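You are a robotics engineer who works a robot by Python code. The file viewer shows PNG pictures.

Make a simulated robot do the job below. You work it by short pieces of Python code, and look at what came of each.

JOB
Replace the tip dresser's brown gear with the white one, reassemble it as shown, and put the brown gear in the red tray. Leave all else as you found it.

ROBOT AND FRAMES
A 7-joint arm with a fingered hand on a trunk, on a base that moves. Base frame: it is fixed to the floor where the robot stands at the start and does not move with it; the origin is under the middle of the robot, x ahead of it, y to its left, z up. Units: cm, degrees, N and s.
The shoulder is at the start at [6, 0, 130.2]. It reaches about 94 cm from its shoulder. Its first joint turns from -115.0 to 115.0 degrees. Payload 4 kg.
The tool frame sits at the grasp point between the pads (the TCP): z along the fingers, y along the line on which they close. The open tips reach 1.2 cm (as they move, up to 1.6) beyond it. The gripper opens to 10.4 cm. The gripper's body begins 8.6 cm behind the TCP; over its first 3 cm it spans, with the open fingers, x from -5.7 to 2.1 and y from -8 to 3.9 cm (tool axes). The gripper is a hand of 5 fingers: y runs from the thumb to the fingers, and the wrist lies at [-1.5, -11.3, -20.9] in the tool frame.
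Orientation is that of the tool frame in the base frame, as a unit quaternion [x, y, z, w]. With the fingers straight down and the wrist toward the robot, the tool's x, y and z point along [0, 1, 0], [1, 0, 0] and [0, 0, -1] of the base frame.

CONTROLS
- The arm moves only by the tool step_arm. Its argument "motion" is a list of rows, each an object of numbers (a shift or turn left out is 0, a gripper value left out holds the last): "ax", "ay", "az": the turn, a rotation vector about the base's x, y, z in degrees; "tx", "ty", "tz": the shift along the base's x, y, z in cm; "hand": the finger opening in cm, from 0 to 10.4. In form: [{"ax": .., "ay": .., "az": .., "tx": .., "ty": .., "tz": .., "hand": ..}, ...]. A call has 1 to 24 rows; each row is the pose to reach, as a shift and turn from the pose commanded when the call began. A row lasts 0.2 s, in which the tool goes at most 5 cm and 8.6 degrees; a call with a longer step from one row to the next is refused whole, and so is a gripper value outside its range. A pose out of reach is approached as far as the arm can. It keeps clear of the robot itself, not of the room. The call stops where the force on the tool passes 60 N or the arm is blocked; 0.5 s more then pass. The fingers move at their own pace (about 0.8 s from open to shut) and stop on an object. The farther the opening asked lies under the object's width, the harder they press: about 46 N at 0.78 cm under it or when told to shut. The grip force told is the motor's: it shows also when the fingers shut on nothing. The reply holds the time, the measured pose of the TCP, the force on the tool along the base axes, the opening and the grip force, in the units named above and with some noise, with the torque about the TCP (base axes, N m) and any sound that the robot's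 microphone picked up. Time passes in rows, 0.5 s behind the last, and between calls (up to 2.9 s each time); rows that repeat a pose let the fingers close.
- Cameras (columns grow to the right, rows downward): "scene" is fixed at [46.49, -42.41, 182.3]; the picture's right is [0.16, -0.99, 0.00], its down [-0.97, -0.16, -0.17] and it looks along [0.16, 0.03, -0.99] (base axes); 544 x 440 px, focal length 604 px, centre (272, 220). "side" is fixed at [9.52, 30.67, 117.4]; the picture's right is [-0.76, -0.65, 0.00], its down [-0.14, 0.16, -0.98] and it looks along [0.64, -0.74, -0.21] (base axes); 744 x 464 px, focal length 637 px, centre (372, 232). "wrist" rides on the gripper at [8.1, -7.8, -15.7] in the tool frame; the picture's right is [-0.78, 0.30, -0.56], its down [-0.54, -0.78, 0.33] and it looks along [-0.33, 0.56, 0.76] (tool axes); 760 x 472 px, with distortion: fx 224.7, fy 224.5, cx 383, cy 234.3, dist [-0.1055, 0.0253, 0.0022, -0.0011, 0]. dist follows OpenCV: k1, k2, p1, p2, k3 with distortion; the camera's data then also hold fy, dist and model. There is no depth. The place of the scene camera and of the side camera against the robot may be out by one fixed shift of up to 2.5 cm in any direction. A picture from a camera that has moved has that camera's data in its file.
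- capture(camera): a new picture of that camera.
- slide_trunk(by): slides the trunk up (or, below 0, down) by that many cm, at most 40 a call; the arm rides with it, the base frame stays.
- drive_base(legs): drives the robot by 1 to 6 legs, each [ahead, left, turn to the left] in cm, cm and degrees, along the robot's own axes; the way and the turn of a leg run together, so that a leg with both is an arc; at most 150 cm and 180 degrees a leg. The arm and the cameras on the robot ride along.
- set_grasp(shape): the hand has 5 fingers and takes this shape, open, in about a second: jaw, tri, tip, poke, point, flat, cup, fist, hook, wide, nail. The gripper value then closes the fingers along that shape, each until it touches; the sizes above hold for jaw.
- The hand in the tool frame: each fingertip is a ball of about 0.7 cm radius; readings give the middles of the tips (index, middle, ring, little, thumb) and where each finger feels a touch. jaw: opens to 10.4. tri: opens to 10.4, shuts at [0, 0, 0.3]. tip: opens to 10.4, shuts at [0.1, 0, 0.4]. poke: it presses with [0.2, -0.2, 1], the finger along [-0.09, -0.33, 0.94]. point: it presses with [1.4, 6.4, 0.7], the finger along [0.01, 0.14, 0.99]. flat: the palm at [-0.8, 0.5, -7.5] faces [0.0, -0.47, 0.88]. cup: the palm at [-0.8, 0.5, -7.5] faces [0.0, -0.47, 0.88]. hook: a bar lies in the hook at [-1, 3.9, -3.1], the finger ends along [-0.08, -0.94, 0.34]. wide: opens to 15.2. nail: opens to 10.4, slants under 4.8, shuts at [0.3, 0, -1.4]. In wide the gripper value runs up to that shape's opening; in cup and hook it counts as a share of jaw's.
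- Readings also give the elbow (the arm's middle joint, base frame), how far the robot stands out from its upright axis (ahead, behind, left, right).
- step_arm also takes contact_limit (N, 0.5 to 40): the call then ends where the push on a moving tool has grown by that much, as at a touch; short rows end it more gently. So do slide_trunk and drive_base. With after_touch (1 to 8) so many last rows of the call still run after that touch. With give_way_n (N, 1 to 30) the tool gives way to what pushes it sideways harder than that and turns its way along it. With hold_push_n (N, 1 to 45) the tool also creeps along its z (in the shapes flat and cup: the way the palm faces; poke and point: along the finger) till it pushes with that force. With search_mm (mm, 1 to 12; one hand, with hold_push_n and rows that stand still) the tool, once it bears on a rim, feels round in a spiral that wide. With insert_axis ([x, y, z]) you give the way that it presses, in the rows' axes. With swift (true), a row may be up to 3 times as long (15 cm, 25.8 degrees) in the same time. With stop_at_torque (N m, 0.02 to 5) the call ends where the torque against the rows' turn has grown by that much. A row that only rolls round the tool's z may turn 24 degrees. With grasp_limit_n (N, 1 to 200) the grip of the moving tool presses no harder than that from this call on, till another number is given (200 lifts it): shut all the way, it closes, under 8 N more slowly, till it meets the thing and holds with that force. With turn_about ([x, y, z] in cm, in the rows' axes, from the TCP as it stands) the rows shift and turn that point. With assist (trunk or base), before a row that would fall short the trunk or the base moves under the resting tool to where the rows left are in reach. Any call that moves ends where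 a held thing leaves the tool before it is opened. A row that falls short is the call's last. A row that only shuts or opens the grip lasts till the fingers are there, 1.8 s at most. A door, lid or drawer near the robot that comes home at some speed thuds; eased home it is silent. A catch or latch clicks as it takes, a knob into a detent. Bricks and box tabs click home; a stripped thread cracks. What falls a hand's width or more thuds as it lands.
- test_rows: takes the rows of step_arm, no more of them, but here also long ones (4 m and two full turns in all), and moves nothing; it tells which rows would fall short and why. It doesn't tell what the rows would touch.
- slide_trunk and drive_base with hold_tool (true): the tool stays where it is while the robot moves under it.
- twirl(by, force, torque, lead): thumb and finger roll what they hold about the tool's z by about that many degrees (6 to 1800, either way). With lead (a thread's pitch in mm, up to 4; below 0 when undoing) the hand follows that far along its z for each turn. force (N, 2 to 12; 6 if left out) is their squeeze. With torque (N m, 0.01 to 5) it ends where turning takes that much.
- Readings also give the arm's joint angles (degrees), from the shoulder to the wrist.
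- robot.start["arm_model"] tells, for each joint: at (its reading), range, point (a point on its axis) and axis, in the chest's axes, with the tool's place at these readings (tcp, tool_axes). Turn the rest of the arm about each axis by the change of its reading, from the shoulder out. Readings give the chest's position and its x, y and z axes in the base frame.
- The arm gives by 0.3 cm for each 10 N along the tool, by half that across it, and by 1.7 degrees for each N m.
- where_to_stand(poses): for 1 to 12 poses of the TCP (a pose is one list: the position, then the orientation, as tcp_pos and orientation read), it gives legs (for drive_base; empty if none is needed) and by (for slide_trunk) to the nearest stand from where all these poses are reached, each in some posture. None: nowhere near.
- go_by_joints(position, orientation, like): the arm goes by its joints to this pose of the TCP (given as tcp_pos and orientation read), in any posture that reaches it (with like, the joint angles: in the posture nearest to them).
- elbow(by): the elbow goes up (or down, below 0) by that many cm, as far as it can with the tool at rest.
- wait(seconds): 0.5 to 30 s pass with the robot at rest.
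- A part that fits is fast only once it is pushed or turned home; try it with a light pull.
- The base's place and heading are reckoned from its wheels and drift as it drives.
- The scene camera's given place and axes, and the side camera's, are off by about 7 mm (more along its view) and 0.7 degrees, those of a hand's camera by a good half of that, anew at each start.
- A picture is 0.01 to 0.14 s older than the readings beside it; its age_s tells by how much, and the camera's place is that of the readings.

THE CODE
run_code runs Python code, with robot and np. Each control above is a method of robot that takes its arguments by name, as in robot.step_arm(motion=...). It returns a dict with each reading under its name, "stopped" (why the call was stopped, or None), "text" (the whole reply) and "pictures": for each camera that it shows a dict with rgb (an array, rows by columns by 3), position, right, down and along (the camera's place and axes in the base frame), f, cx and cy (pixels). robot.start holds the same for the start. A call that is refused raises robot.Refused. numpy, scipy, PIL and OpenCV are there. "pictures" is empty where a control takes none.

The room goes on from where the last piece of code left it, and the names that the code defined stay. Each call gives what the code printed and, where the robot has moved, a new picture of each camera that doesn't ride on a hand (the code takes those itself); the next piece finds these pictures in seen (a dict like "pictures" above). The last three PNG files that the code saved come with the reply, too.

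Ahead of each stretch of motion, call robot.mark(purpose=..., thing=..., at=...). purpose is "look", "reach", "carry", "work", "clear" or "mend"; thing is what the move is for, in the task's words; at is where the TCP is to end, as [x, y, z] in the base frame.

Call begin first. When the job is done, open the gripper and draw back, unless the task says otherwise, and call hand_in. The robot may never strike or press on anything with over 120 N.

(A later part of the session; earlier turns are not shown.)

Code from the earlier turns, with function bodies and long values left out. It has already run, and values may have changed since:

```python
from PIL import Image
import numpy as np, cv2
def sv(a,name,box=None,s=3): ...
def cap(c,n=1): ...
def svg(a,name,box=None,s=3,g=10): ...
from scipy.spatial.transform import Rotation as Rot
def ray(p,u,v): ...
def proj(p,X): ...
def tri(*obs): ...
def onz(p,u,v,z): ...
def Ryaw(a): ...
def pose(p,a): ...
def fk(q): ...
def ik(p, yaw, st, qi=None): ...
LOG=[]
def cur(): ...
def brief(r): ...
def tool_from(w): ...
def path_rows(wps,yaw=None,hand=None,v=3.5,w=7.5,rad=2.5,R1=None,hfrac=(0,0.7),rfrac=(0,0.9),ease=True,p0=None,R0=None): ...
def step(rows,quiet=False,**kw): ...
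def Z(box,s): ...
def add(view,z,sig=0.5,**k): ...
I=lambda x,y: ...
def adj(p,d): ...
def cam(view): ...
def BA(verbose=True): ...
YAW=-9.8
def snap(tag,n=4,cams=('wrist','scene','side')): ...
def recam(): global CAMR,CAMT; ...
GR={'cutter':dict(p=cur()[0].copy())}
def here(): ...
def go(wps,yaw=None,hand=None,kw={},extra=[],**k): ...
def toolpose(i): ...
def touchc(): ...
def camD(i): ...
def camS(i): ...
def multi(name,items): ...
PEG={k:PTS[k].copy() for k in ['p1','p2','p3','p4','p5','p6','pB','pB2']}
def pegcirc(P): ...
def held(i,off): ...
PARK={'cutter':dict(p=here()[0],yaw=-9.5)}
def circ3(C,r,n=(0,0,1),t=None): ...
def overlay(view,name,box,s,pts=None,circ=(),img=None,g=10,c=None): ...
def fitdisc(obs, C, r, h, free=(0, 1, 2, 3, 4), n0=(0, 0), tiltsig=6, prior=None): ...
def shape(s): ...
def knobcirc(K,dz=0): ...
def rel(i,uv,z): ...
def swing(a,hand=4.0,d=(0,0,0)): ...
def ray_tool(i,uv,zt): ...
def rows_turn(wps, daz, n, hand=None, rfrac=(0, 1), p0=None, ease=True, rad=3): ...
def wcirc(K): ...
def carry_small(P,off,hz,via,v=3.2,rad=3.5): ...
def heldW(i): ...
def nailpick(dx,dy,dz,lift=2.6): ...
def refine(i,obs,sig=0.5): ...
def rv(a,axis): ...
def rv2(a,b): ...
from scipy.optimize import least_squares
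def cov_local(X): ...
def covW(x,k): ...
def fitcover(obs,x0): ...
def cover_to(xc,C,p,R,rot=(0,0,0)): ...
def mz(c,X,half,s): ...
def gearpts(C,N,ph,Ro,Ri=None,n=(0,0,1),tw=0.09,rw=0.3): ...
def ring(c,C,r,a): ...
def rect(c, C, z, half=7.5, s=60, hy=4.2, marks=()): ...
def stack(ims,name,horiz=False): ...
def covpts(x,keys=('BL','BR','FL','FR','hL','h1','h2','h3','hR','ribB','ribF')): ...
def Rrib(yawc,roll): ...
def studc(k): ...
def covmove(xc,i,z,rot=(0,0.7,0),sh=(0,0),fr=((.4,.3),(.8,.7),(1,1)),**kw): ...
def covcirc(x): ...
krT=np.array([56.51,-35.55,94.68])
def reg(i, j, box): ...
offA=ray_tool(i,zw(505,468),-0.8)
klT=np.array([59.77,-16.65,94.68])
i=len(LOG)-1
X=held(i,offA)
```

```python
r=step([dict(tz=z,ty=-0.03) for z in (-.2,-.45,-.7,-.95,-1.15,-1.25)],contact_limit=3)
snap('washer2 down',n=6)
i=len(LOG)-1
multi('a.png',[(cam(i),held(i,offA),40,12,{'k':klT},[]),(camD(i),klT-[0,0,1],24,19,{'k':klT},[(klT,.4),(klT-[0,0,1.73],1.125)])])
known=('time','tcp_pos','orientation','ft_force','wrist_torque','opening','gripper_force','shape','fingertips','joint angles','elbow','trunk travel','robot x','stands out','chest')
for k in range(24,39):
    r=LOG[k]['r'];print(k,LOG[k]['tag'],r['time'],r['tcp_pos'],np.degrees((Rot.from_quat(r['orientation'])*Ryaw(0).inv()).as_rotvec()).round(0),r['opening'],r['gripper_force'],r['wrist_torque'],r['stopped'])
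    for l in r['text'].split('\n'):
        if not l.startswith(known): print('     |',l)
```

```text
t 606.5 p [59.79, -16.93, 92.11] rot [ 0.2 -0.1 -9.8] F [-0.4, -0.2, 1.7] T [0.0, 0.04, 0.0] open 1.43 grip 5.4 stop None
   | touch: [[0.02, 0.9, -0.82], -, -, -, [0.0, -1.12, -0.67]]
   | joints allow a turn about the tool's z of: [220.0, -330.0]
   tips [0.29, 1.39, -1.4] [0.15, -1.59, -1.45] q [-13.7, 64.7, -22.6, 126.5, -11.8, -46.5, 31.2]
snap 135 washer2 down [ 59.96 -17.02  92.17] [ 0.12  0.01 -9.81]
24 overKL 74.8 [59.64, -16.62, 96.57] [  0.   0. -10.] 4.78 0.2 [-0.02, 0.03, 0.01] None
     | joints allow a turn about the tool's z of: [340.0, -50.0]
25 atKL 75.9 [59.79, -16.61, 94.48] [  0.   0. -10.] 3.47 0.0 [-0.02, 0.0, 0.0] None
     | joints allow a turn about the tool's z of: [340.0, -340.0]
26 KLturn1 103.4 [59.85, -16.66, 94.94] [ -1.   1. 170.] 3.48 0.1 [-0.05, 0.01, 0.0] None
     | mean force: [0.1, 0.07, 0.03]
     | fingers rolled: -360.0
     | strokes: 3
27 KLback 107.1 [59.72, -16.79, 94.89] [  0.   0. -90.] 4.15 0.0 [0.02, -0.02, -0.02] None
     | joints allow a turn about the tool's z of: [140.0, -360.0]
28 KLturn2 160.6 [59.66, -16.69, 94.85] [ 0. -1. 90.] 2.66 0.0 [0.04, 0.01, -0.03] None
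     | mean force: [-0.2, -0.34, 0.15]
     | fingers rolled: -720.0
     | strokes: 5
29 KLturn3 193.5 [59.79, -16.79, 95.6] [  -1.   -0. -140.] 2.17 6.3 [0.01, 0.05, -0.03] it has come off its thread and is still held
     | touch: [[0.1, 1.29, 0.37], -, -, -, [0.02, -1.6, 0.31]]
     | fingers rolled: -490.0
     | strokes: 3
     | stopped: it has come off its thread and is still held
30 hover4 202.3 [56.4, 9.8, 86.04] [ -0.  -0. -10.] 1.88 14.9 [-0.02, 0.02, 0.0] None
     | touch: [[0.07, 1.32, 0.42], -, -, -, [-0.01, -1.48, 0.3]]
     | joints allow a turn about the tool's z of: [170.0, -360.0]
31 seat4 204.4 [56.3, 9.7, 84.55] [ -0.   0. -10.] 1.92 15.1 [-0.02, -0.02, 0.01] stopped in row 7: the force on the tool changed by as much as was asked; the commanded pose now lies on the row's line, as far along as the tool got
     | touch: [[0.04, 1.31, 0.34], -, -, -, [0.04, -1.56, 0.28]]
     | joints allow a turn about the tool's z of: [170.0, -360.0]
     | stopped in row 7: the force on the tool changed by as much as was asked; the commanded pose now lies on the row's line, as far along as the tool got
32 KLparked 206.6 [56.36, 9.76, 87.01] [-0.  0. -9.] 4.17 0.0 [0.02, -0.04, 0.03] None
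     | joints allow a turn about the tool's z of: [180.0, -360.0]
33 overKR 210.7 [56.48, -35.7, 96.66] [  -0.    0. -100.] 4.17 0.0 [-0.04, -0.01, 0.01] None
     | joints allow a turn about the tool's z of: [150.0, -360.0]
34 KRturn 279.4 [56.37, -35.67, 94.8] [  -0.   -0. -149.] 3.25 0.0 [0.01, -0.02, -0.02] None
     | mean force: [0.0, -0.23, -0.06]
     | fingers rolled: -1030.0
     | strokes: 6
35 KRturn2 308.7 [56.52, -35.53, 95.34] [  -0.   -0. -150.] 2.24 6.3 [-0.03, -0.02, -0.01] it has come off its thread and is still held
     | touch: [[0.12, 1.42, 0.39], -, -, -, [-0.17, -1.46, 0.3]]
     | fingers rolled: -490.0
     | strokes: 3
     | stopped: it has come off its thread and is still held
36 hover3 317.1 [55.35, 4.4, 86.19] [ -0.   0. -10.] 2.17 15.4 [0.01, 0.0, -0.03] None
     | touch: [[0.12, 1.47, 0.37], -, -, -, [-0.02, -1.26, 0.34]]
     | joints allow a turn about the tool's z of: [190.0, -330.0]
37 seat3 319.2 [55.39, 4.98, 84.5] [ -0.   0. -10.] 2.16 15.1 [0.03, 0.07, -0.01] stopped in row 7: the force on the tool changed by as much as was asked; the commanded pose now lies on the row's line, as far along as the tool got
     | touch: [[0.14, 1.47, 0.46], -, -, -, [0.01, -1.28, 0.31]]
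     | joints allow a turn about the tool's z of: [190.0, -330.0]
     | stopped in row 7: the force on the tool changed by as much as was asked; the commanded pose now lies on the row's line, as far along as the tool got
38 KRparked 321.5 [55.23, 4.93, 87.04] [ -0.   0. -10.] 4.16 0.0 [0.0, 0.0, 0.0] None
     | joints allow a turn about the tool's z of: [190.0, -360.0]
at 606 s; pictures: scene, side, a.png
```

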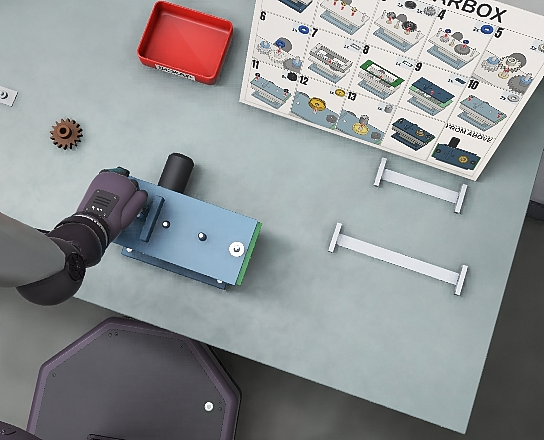

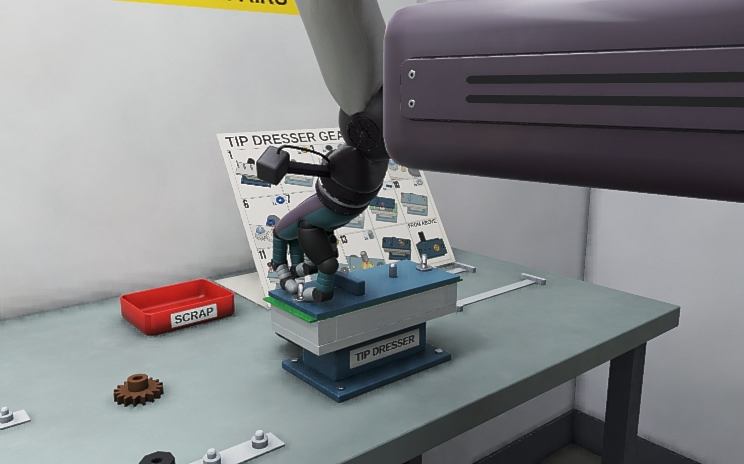

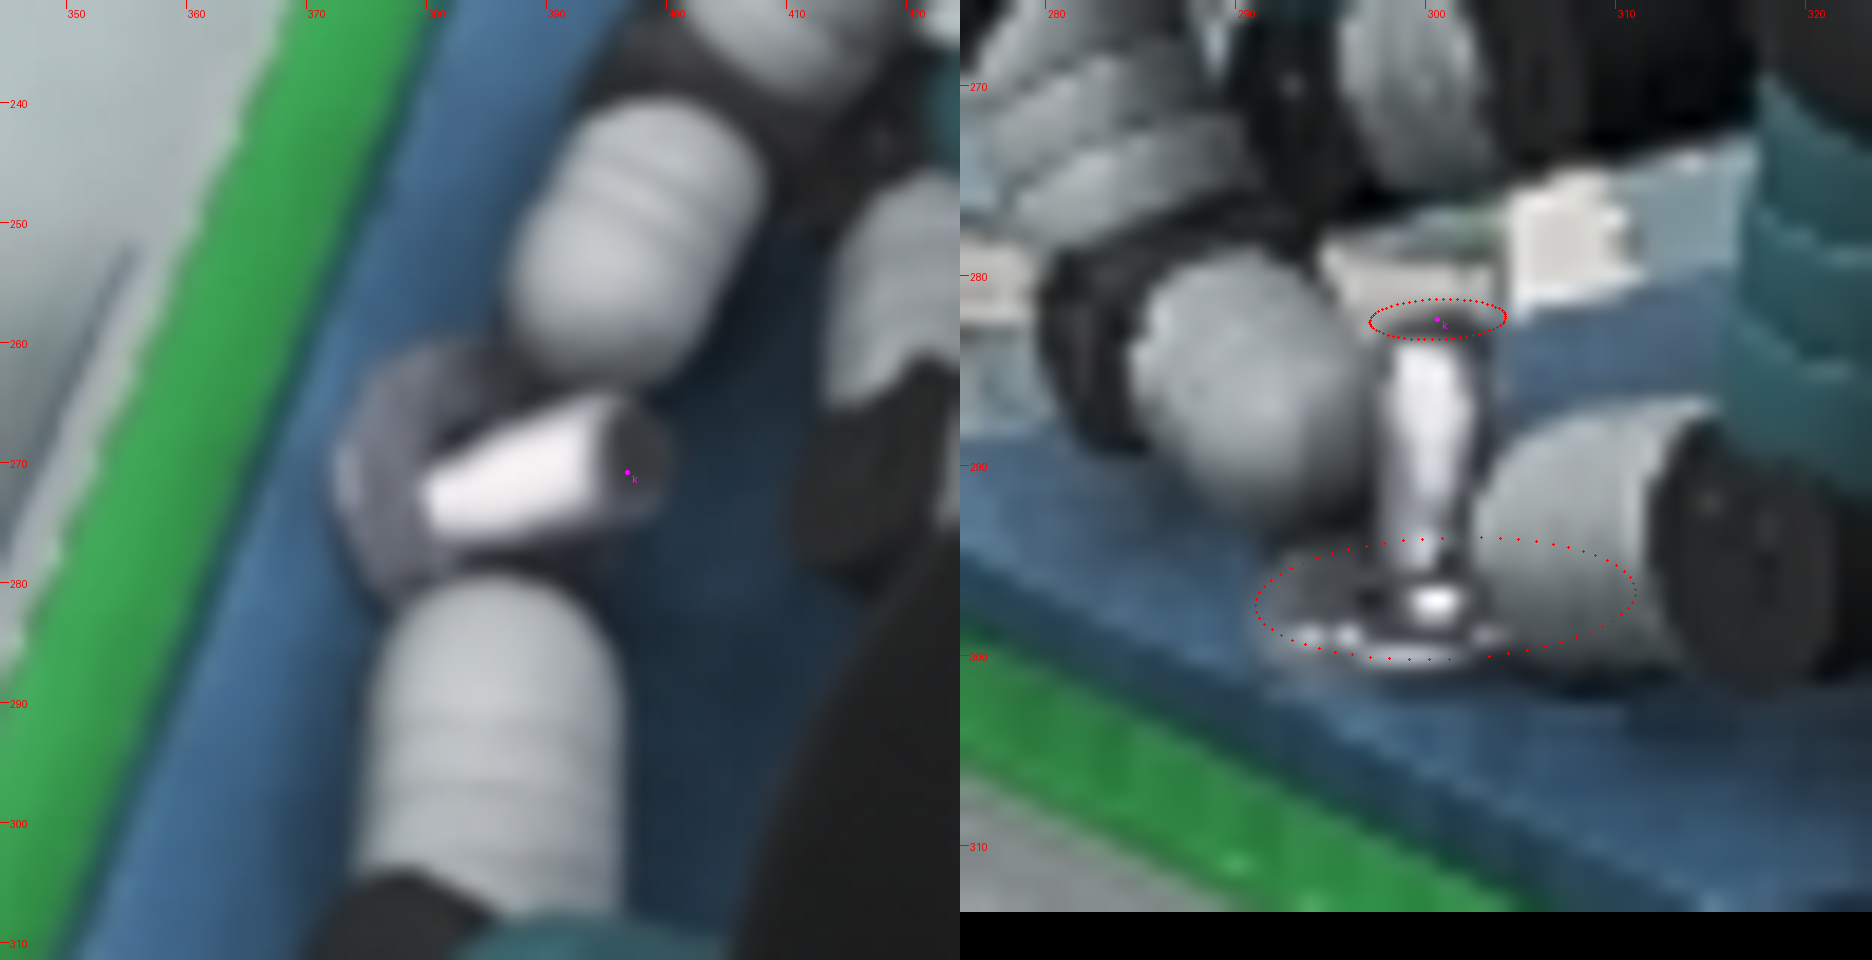

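```python
import inspect
print(here(), PARK, PEG, GR)
```

```text
(array([ 59.87, -16.97,  92.14]), Rotation.from_matrix(array([[ 0.17,  0.99,  0.  ],
                            [ 0.99, -0.17,  0.  ],
                            [ 0.  ,  0.  , -1.  ]]))) {'cutter': {'p': array([57.96, 19.6 , 85.59]), 'yaw': -9.5}, 'dish': {'p': array([57.16, 14.71, 83.86]), 'yaw': -9.8}, 'knobL': {'p': array([56.3 ,  9.69, 84.48]), 'yaw': -9.8}, 'knobR': {'p': array([55.36,  4.95, 84.4 ]), 'yaw': -9.8}, 'washL': {'p': array([54.7 , -0.55, 82.35]), 'yaw': -9.8}, 'washR': {'p': array([53.66, -5.55, 82.41]), 'yaw': -9.8}, 'spacer': {'p': array([77.3 ,  8.99, 83.62]), 'yaw': -9.8}, 'brown': {'p': array([72.41, -3.08, 84.14]), 'yaw': -9.8}} {'p1': array([53.65, -5.05, 83.64]), 'p2': array([54.51, -0.13, 83.66]), 'p3': array([55.37,  4.79, 83.64]), 'p4': array([56.23,  9.71, 83.64]), 'p5': array([57.09, 14.63, 83.64]), 'p6': array([57.95, 19.55, 83.64]), 'pB': array([77.36,  9.2 , 83.65]), 'pB2': array([78.41, 15.16, 83.64])} {'cutter': {'p': array([ 57.39, -30.02,  95.36])}, 'dish': {'p': array([ 57.46, -29.98,  93.83])}, 'cover': {'p': array([ 59.47, -22.58,  94.14])}, 'spacer': {'p': array([ 58.42, -24.67,  92.08])}, 'brown': {'p': array([ 58.15, -24.53,  91.59]), 'R': Rotation.from_matrix(array([[ 0.17,  0.98,  0.  ],
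                            [ 0.98, -0.17,  0.  ],
                            [ 0.  ,  0.  , -1.  ]]))}}
at 606 s; pictures: none, as the robot has not moved
```

```python
robot.mark(purpose='clear',thing='left washer',at=[59.8,-16.0,98.0])
r=step([dict(hand=1.8),dict(hand=2.6),dict(hand=3.2),dict(hand=3.2,tz=0.5),dict(hand=3.2,tz=1.8),dict(hand=3.2,tz=3.6),dict(hand=3.2,tz=5.2,ty=0.3),dict(hand=3.2,tz=6,ty=1.0)])
snap('released washL');i=len(LOG)-1
KLw=np.array([59.8,-16.65,92.95])
multi('a.png',[(cam(i),KLw,50,6,[],[(KLw,1.1)]),(camD(i),KLw,30,10,[],[(KLw,1.1)])])
Image.fromarray(LOG[i]['wrist']['rgb']).save('w.png')
```

```text
t 609.3 p [59.76, -15.96, 98.11] rot [ 0.2  0.  -9.8] F [0.1, -0.5, -0.1] T [-0.01, 0.0, -0.01] open 3.17 grip 0.0 stop None
   | joints allow a turn about the tool's z of: [220.0, -340.0]
   tips [0.18, 2.32, -1.44] [0.14, -2.38, -1.46] q [-15.9, 51.9, -24.2, 132.0, -14.6, -39.2, 30.9]
snap 136 released washL [ 59.78 -15.89  98.12] [ 0.09  0.09 -9.86]
at 609 s; pictures: scene, side, a.png, w.png
```

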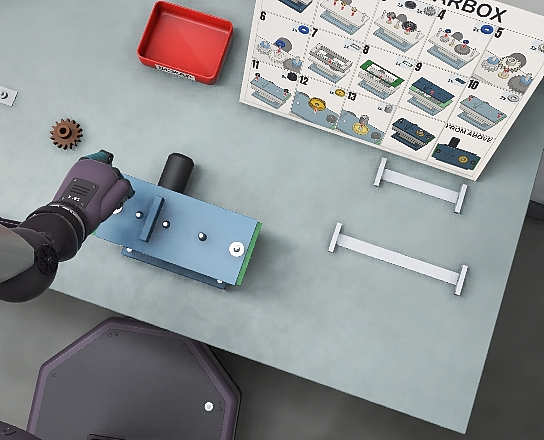

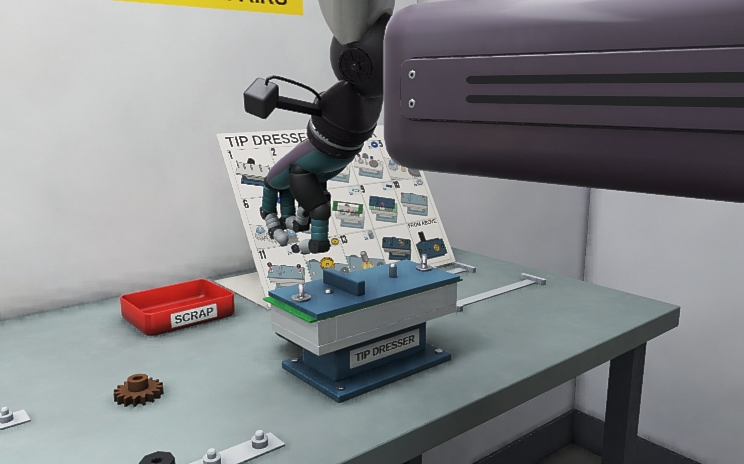

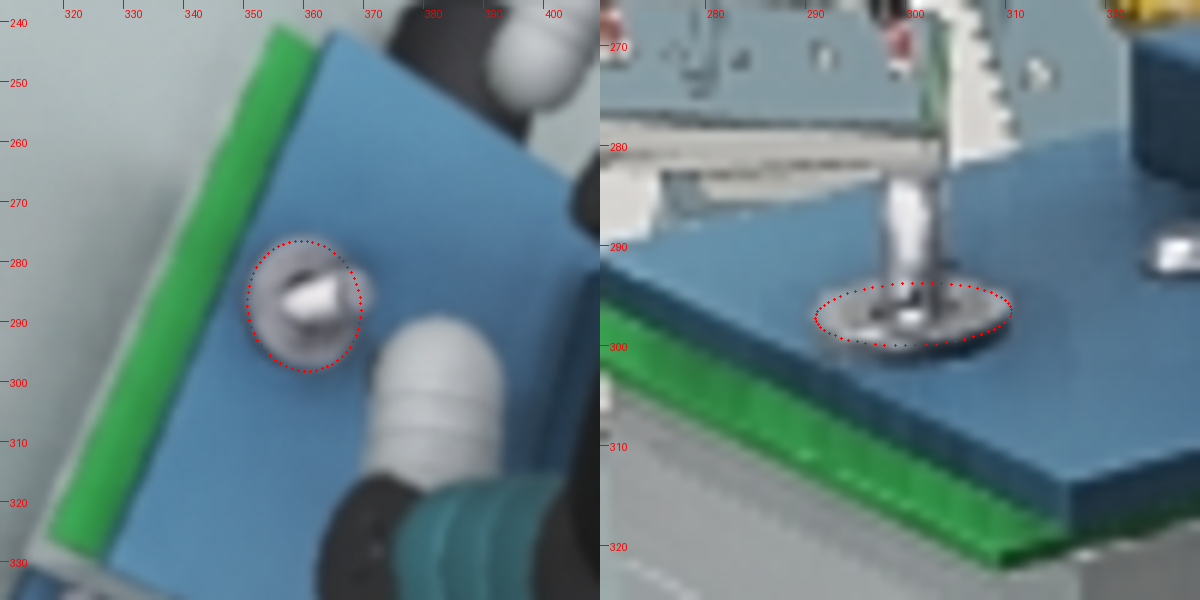

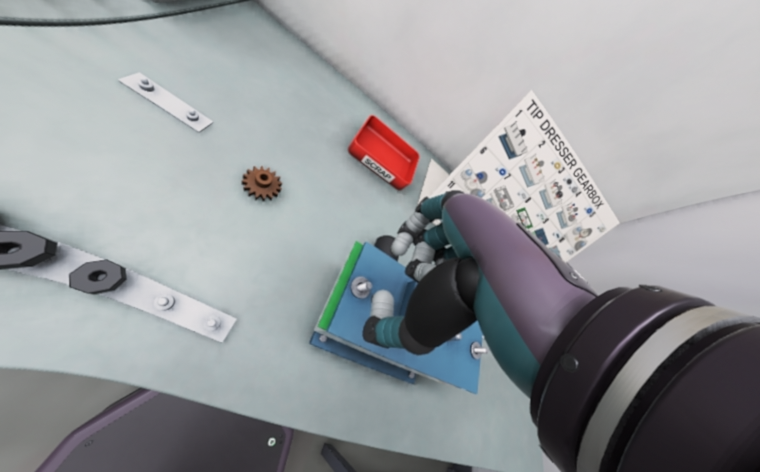

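```python
robot.mark(purpose='reach',thing='right knob',at=[55.36,4.9,84.4])
shape('tip')
r=go([(57.5,-3,97.0),(55.4,4.85,91),(55.36,4.85,87.0)],yaw=YAW,hand=4.2,rad=4)
snap('above knobR');i=len(LOG)-1
K=np.array([55.37,4.79,84.54])
multi('a.png',[(cam(i),K,45,10,[K],[(K,1.45)]),(camS(i),K,20,15,[K],[(K,1.45)])])
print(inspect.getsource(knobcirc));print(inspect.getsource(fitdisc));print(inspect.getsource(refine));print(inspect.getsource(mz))
```

```text
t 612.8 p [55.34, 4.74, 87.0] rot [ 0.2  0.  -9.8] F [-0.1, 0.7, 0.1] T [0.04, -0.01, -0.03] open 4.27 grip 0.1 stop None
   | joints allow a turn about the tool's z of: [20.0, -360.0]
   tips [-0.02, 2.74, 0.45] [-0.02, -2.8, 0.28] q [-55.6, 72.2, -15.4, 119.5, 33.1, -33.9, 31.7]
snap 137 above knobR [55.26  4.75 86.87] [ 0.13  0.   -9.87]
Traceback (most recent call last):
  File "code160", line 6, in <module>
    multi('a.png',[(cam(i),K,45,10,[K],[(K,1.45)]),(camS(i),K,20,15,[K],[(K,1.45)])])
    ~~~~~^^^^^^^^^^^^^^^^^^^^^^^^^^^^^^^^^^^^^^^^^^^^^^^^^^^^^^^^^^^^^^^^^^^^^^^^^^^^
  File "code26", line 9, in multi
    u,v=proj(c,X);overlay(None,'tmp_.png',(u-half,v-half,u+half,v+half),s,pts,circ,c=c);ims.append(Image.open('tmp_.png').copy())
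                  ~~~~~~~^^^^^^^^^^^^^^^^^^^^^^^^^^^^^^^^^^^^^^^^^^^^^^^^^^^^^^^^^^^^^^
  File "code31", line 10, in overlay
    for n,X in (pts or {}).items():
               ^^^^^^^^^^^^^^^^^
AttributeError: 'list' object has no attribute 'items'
at 613 s; pictures: scene, side, tmp_.png
```

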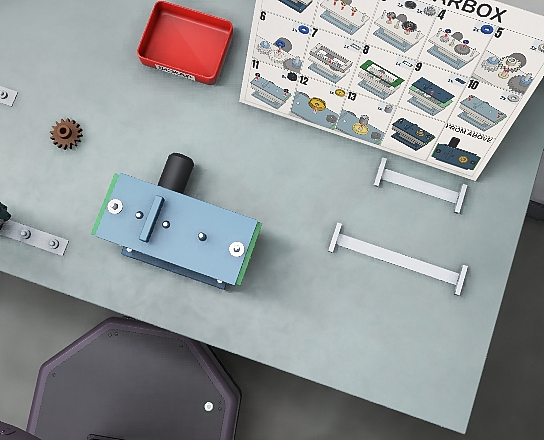

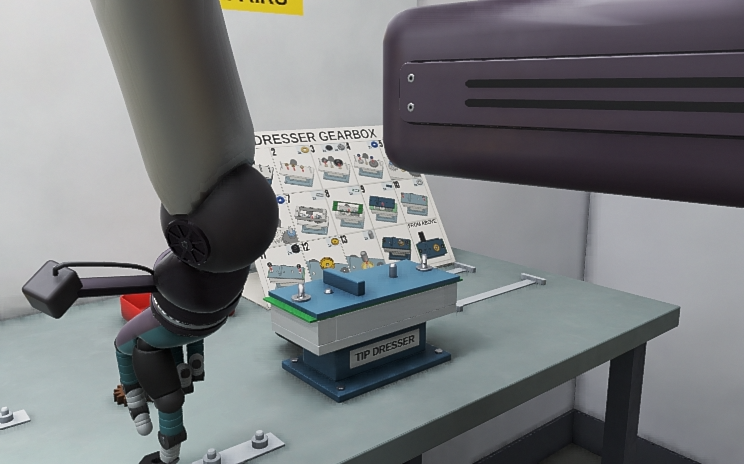

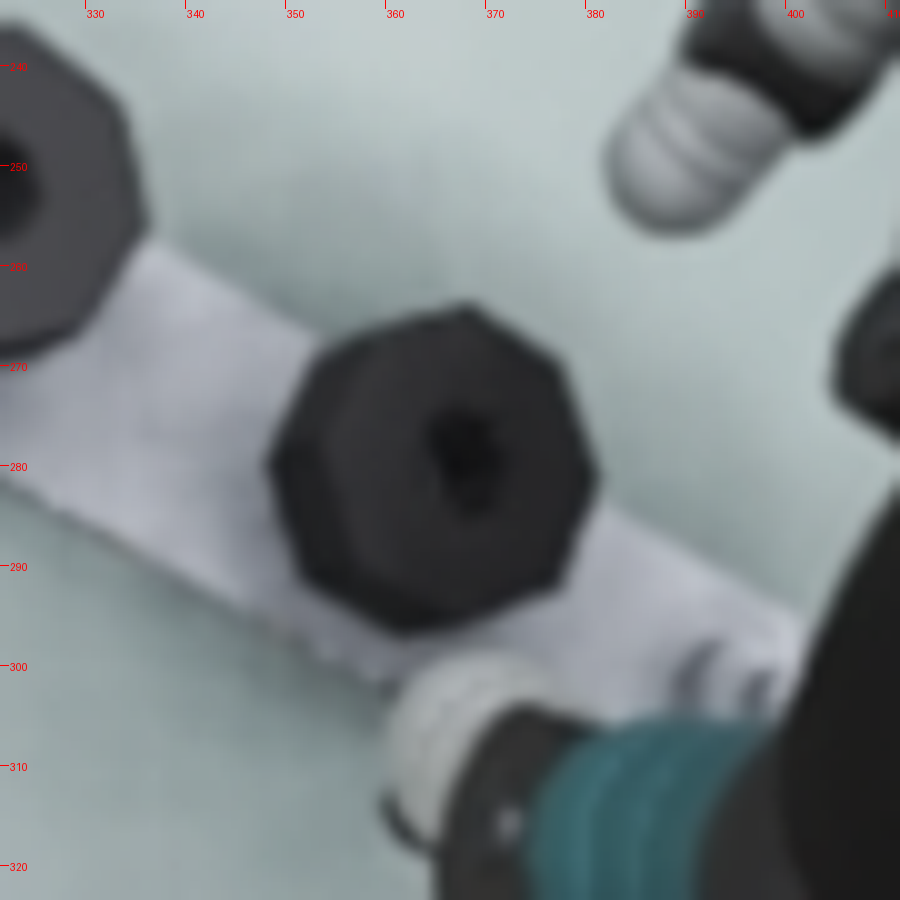

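```python
i=137
# corners of the top face, read in the zoom (origin u0,v0)
c=cam(i);u,v=proj(c,K);print(u,v)
u0,v0=u-45,v-45
cs=[(467,302),(562,358),(600,478),(560,588),(455,618),(358,565),(320,447),(362,340)]
W=np.array([onz(c,*mz(c,K,45,10)(*p),84.54) if callable(mz(c,K,45,10)) else 0 for p in cs])
print(W, W.mean(0))
C=W.mean(0)
print(np.degrees(np.arctan2(W[:,1]-C[1],W[:,0]-C[0])),np.linalg.norm(W-C,axis=1))
p,R=toolpose(i);print(R.inv().apply(C-p))
```

```text
367.99230499263973 279.6138880762308
[[56.83  5.1  84.54]
 [56.66  3.98 84.54]
 [55.66  3.34 84.54]
 [54.53  3.57 84.54]
 [53.97  4.58 84.54]
 [54.15  5.62 84.54]
 [55.04  6.22 84.54]
 [56.11  6.06 84.54]] [55.37  4.81 84.54]
[  11.08  -32.65  -78.77 -124.05 -170.73  146.35  103.08   59.22] [1.49 1.53 1.49 1.5  1.42 1.46 1.45 1.45]
[0.07 0.1  2.33]
at 613 s; pictures: none, as the robot has not moved
```

```python
r=go([(55.37,4.78,84.4)],yaw=YAW,hand=3.6,v=1.2,extra=[{}])
r=step([dict(hand=0)],grasp_limit_n=14)
print(r['text'])
snap('knobR gripped');i=len(LOG)-1
multi('a.png',[(cam(i),K,45,10,{},[(K,1.45)])])
```

```text
t 614.1 p [55.51, 4.78, 84.3] rot [ 0.2  0.  -9.8] F [0.1, 0.0, 0.5] T [0.02, 0.01, 0.02] open 3.78 grip 0.0 stop None
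   | joints allow a turn about the tool's z of: [20.0, -360.0]
   tips [0.13, 2.49, 0.4] [0.01, -2.48, 0.27] q [-55.0, 76.4, -14.5, 116.2, 33.6, -34.8, 32.1]
t 615.8 p [55.49, 4.77, 84.26] rot [ 0.2  0.  -9.8] F [-0.4, -0.4, 0.4] T [0.0, 0.05, -0.02] open 2.54 grip 13.7 stop None
   | mean force: [0.0, 0.08, -0.12]
   | touch: [[0.14, 1.32, 0.36], -, -, -, [0.02, -1.42, 0.2]]
   | joints allow a turn about the tool's z of: [20.0, -360.0]
   tips [0.2, 1.82, 0.37] [0.02, -1.91, 0.07] q [-55.0, 76.5, -14.5, 116.1, 33.6, -34.8, 32.1]
time: 615.8
tcp_pos: [55.49, 4.77, 84.26]
orientation: [0.765, 0.644, 0.001, -0.001]
ft_force: [-0.4, -0.4, 0.4]
mean force: [0.0, 0.08, -0.12]
wrist_torque: [0.0, 0.05, -0.02]
opening: 2.54
gripper_force: 13.7
shape: tip
fingertips: [[0.2, 1.82, 0.37], [-0.89, -0.34, -5.41], [-2.51, -0.72, -6.11], [-3.55, -0.76, -6.66], [0.02, -1.91, 0.07]]
touch: [[0.14, 1.32, 0.36], -, -, -, [0.02, -1.42, 0.2]]
joint angles: [-55.0, 76.5, -14.5, 116.1, 33.6, -34.8, 32.1]
elbow: [42.34, 16.3, 138.81]
joints allow a turn about the tool's z of: [20.0, -360.0]
trunk travel left (down, up): [-88.5, 10.5]
robot x, y, heading: [16.26, -11.9, -0.0]
stands out: [43.6, 27.6, 36.2, 27.6]
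chest position: [16.55, -11.58, 130.44]
chest axes: [[1.0, 0.0, -0.0011], [0.0, 1.0, -0.0018], [0.0011, 0.0018, 1.0]]
snap 138 knobR gripped [55.58  4.9  84.46] [ 0.09 -0.06 -9.84]
at 616 s; pictures: scene, side, a.png
```

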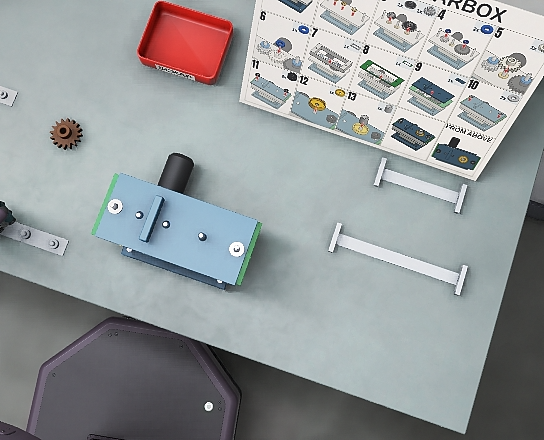

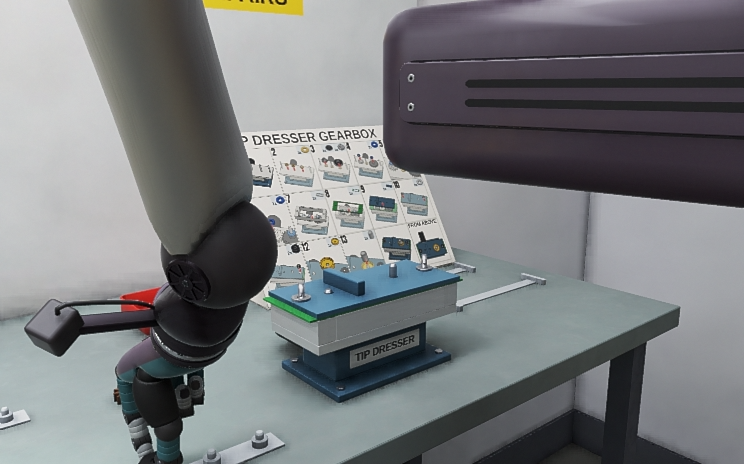

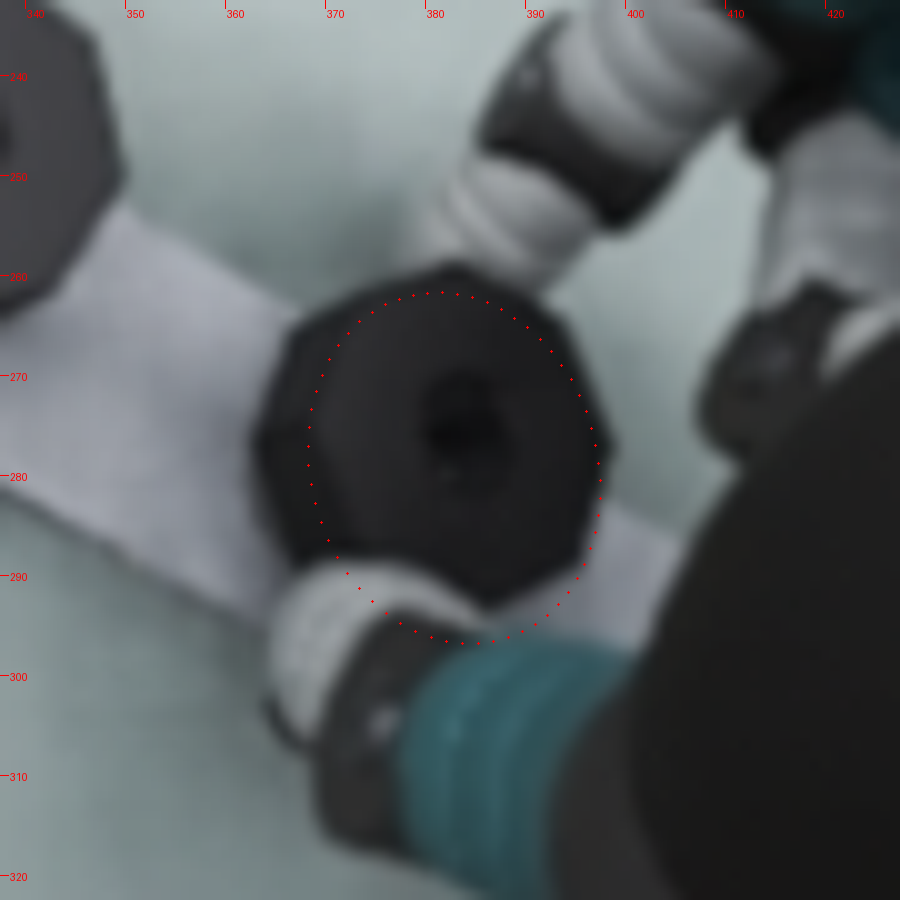

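```python
robot.mark(purpose='carry',thing='right knob onto the right stud',at=[56.55,-35.55,95.0])
p0,_=here()
r=go([(p0[0],p0[1],91),(55.6,-6,99.0),(56.5,-35.5,99.0),(56.55,-35.55,96.75)],yaw=YAW,v=4.0,rad=3.0,extra=[{}])
snap('knobR over stud');i=len(LOG)-1
p,R=toolpose(i)
Kc=held(i,[0.05,-0.05,-0.15]);Kb=held(i,[0.05,-0.05,1.55])
multi('a.png',[(cam(i),Kb,40,10,{'stud':krT,'b':Kb},[(Kc,1.45),(krT,0.4)]),(camD(i),Kb,25,16,{'stud':krT,'b':Kb},[(Kc,1.45),(krT,0.4)])])
```

```text
t 620.3 p [56.57, -35.56, 96.67] rot [-0.2  0.1 -9.8] F [0.2, -0.6, 0.6] T [0.0, 0.0, -0.01] open 2.13 grip 14.2 stop None
   | touch: [[-0.03, 1.21, 0.43], -, -, -, [-0.07, -1.63, 0.15]]
   | joints allow a turn about the tool's z of: [240.0, -310.0]
   tips [-0.06, 1.59, 0.33] [-0.02, -1.64, 0.17] q [14.6, 59.4, -33.8, 120.4, -49.8, -50.8, 37.2]
snap 139 knobR over stud [ 56.64 -35.62  96.67] [-0.3   0.02 -9.8 ]
at 620 s; pictures: scene, side, a.png
```

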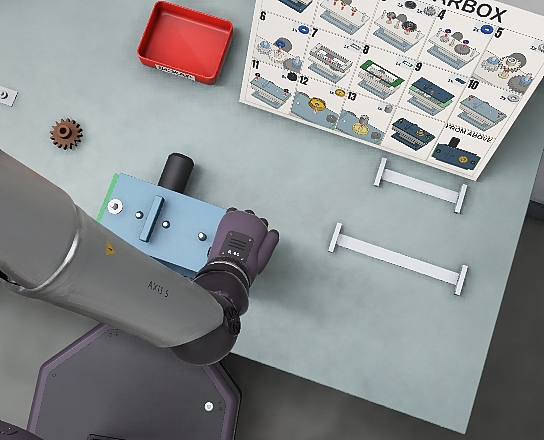

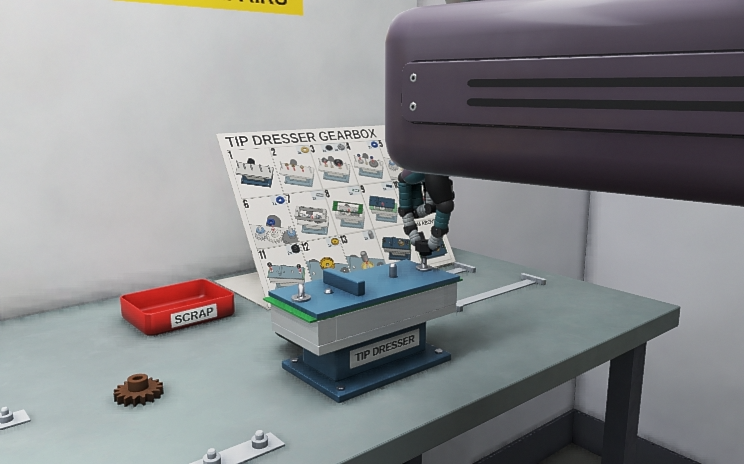

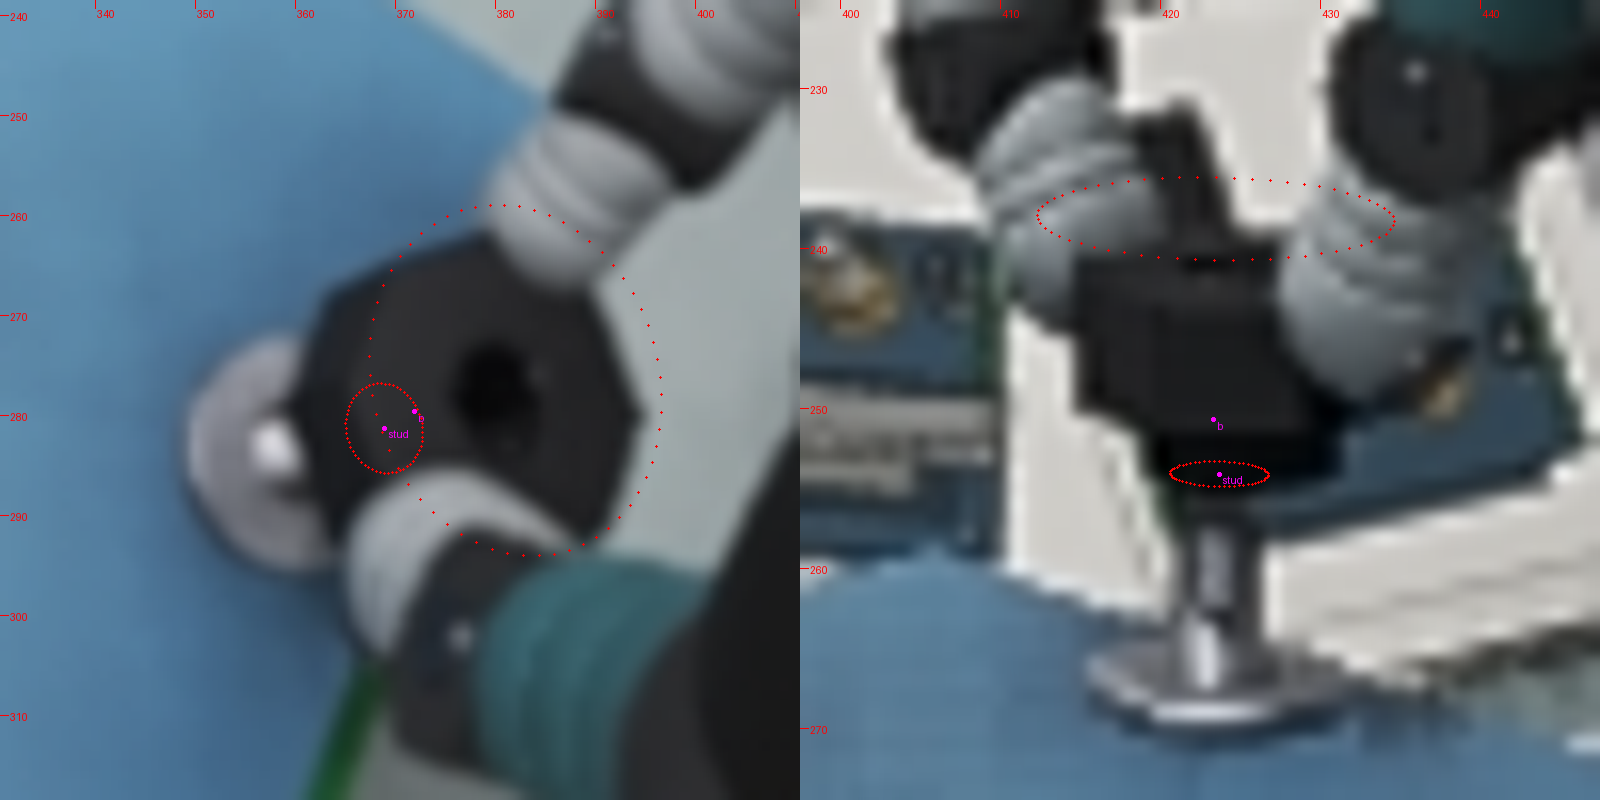

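```python
def bright(c,g=0.5):
    d=dict(c);d['rgb']=(255*(c['rgb']/255.)**g).astype(np.uint8);return d
snap('knobR over stud b',n=10);i=len(LOG)-1
multi('a.png',[(bright(cam(i)),Kb,30,16,{},[]),(bright(camD(i)),Kb,22,22,{},[])])
print(proj(cam(i),Kb),proj(camD(i),Kb))
print([ (k,e['tag']) for k,e in enumerate(LOG) if 'knob' in e['tag'].lower()])
```

```text
snap 140 knobR over stud b [ 56.64 -35.62  96.67] [-0.3   0.02 -9.8 ]
[371.93 279.65] [423.32 250.74]
[(137, 'above knobR'), (138, 'knobR gripped'), (139, 'knobR over stud'), (140, 'knobR over stud b')]
at 620 s; pictures: a.png
```

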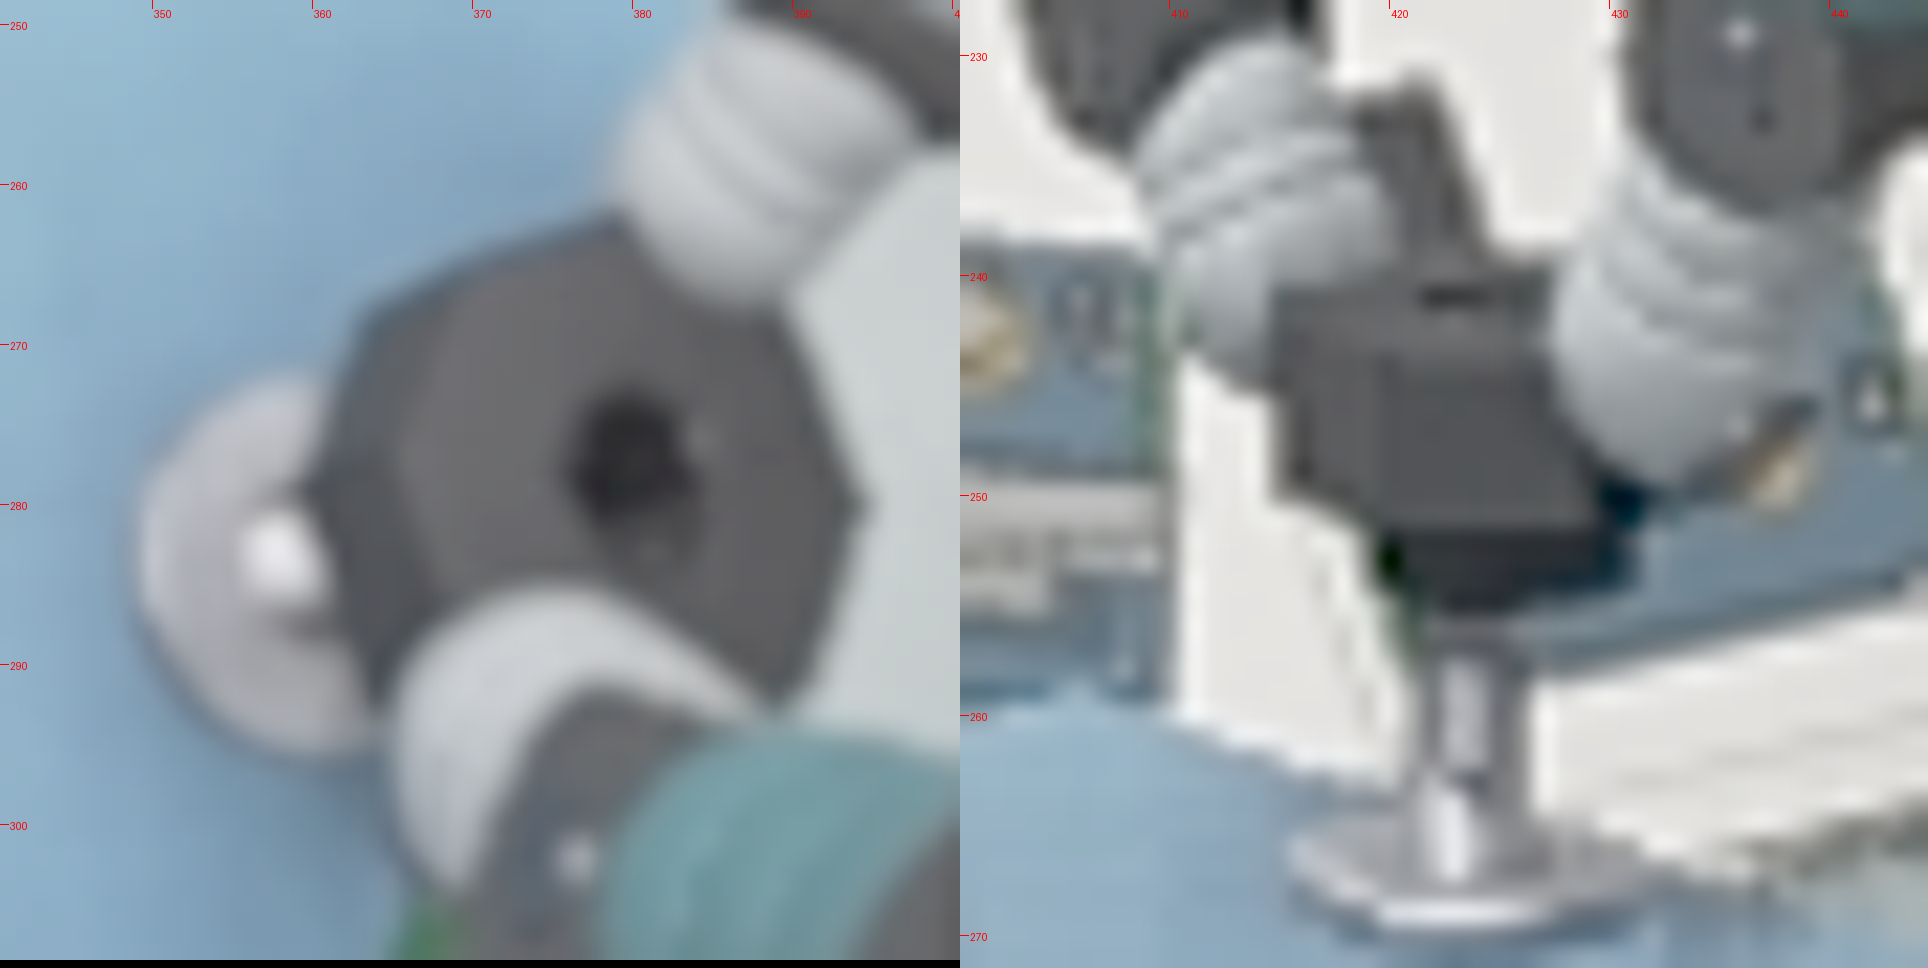

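```python
i=140
zw=mz(cam(i),Kb,30,16);zs=mz(camD(i),Kb,22,22)
def knobpts(x,R_=1.48,h=1.1):
    Rk=Rot.from_rotvec(np.radians([x[3],x[4],0]))*Rot.from_euler('z',x[5],degrees=True)
    a=np.radians(22.5-45*np.arange(8))
    T=np.c_[R_*np.cos(a),R_*np.sin(a),0*a]
    return x[:3]+Rk.apply(T),x[:3]+Rk.apply(T-[0,0,h]),Rk.apply([0,0,1])
obsT={0:(620,207),1:(783,295),2:(870,502),3:(797,705),6:(392,455),7:(455,280)}
obsB={7:(362,312),6:(298,490),5:(372,705)}
def f(x):
    T,B,n=knobpts(x,1.48,x[6]);r=[]
    for k,uv in obsT.items(): r+=list(proj(cam(i),T[k])-zw(*uv))
    for k,uv in obsB.items(): r+=list(proj(cam(i),B[k])-zw(*uv))
    r+=list(proj(cam(i),x[:3])-zw(632,478))
    r+=list(proj(camD(i),x[:3])-zs(1455-960,297))
    r+=list(proj(camD(i),B[6])-zs(1385-960,528));r+=list(proj(camD(i),B[5])-zs(1605-960,528));r+=list(proj(camD(i),B[7])-zs(1275-960,497))
    r+=[(x[6]-1.1)*5]
    return np.array(r)
s=least_squares(f,np.r_[56.6,-35.6,96.3,0,0,-9.8,1.1]);print(s.x,s.fun.round(1))
T,B,n=knobpts(s.x,1.48,s.x[6]);print('n',n,'bottom',s.x[:3]-1.7*n)
p,R=toolpose(i);print('tool',R.inv().apply(s.x[:3]-p))
# washer / stud in the same pictures
multi('a.png',[(bright(cam(i)),Kb,30,16,{'s':krT},[T,B,(np.r_[krT[:2],92.95],1.1),(np.r_[krT[:2],92.95],.4)]),(bright(camD(i)),Kb,22,22,{'s':krT,'b':s.x[:3]-1.7*n},[T,B,(np.r_[krT[:2],92.95],1.1),(krT,.4)])])
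```

```text
[ 56.48 -35.62  96.4   -1.17   1.5   -8.95   1.01] [ 0.1  0.1  0.2  0.7 -0.4 -0.1  0.8 -0.8 -0.4  0.3  0.  -0.9 -0.   0.  -0.3  0.6 -0.2 -0.   0.2  0.2  1.4  0.3  0.3 -0.  -0.9 -0.1 -0.8 -0.1 -0.5]
n [0.03 0.02 1.  ] bottom [ 56.44 -35.65  94.7 ]
tool [-0.02 -0.15  0.27]
at 620 s; pictures: a.png
```

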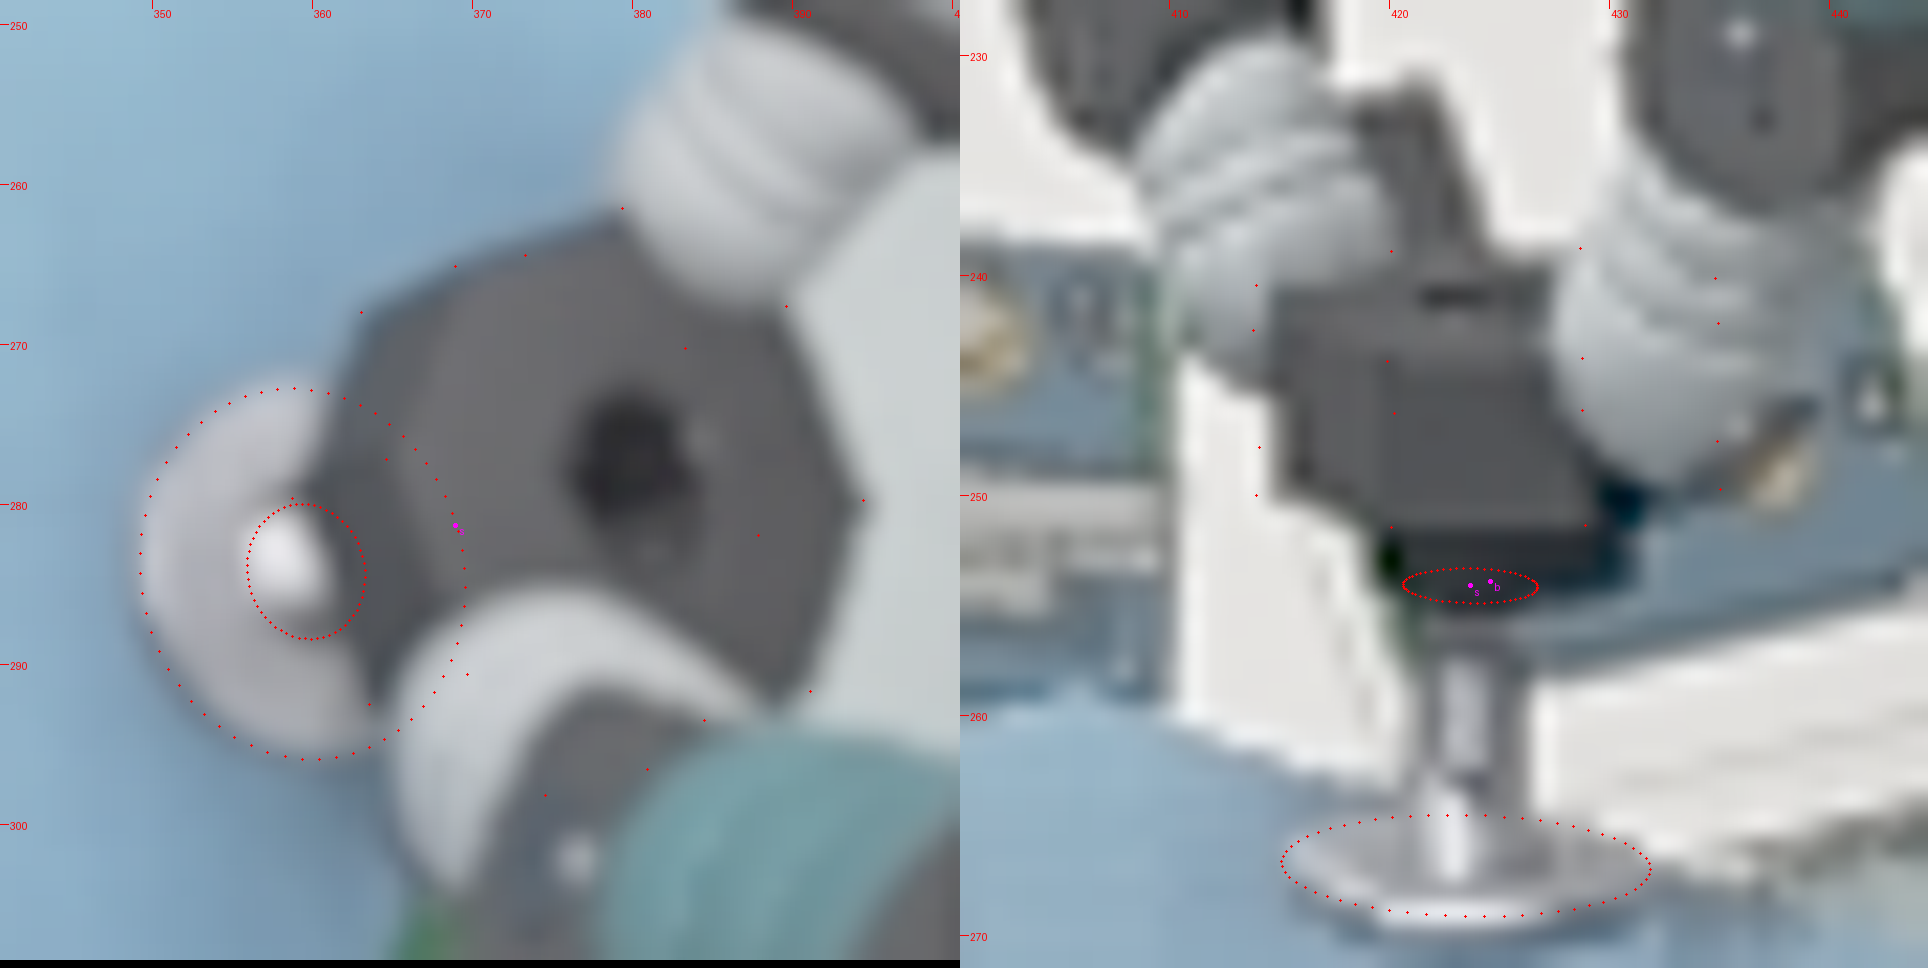

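```python
r=step([dict(tx=0.13,ty=0.10)]*2+[dict(tx=0.13,ty=0.10,tz=-0.1)])
r=step([{'tx':0}]*8,hold_push_n=2.5)
snap('knobR sunk',n=6);i=len(LOG)-1
Kb=held(i,[0,-0.15,1.9])
multi('a.png',[(bright(cam(i)),Kb,30,16,{},[]),(bright(camD(i)),Kb,22,22,{},[])])
```

```text
t 621.2 p [56.63, -35.3, 96.72] rot [-0.2 -0.1 -9.8] F [-0.8, 0.4, -0.1] T [0.04, -0.01, 0.02] open 2.13 grip 14.4 stop None
   | touch: [[0.04, 1.17, 0.45], -, -, -, [0.01, -1.55, 0.18]]
   | joints allow a turn about the tool's z of: [240.0, -310.0]
   tips [-0.06, 1.59, 0.33] [-0.02, -1.64, 0.17] q [14.4, 59.3, -33.7, 120.6, -49.5, -50.7, 37.1]
t 622.9 p [56.63, -35.49, 96.41] rot [-0.2 -0.1 -9.8] F [1.6, -0.2, 1.3] T [0.0, -0.07, 0.02] open 2.13 grip 13.6 stop None
   | mean force: [0.78, -0.01, 0.92]
   | touch: [[0.01, 1.15, 0.43], -, -, -, [-0.03, -1.52, 0.14]]
   | joints allow a turn about the tool's z of: [240.0, -310.0]
   tips [-0.06, 1.59, 0.33] [-0.02, -1.64, 0.17] q [14.5, 59.9, -33.5, 120.3, -49.0, -50.9, 36.7]
snap 141 knobR sunk [ 56.7  -35.5   96.31] [-0.23 -0.16 -9.75]
at 623 s; pictures: scene, side, a.png
```

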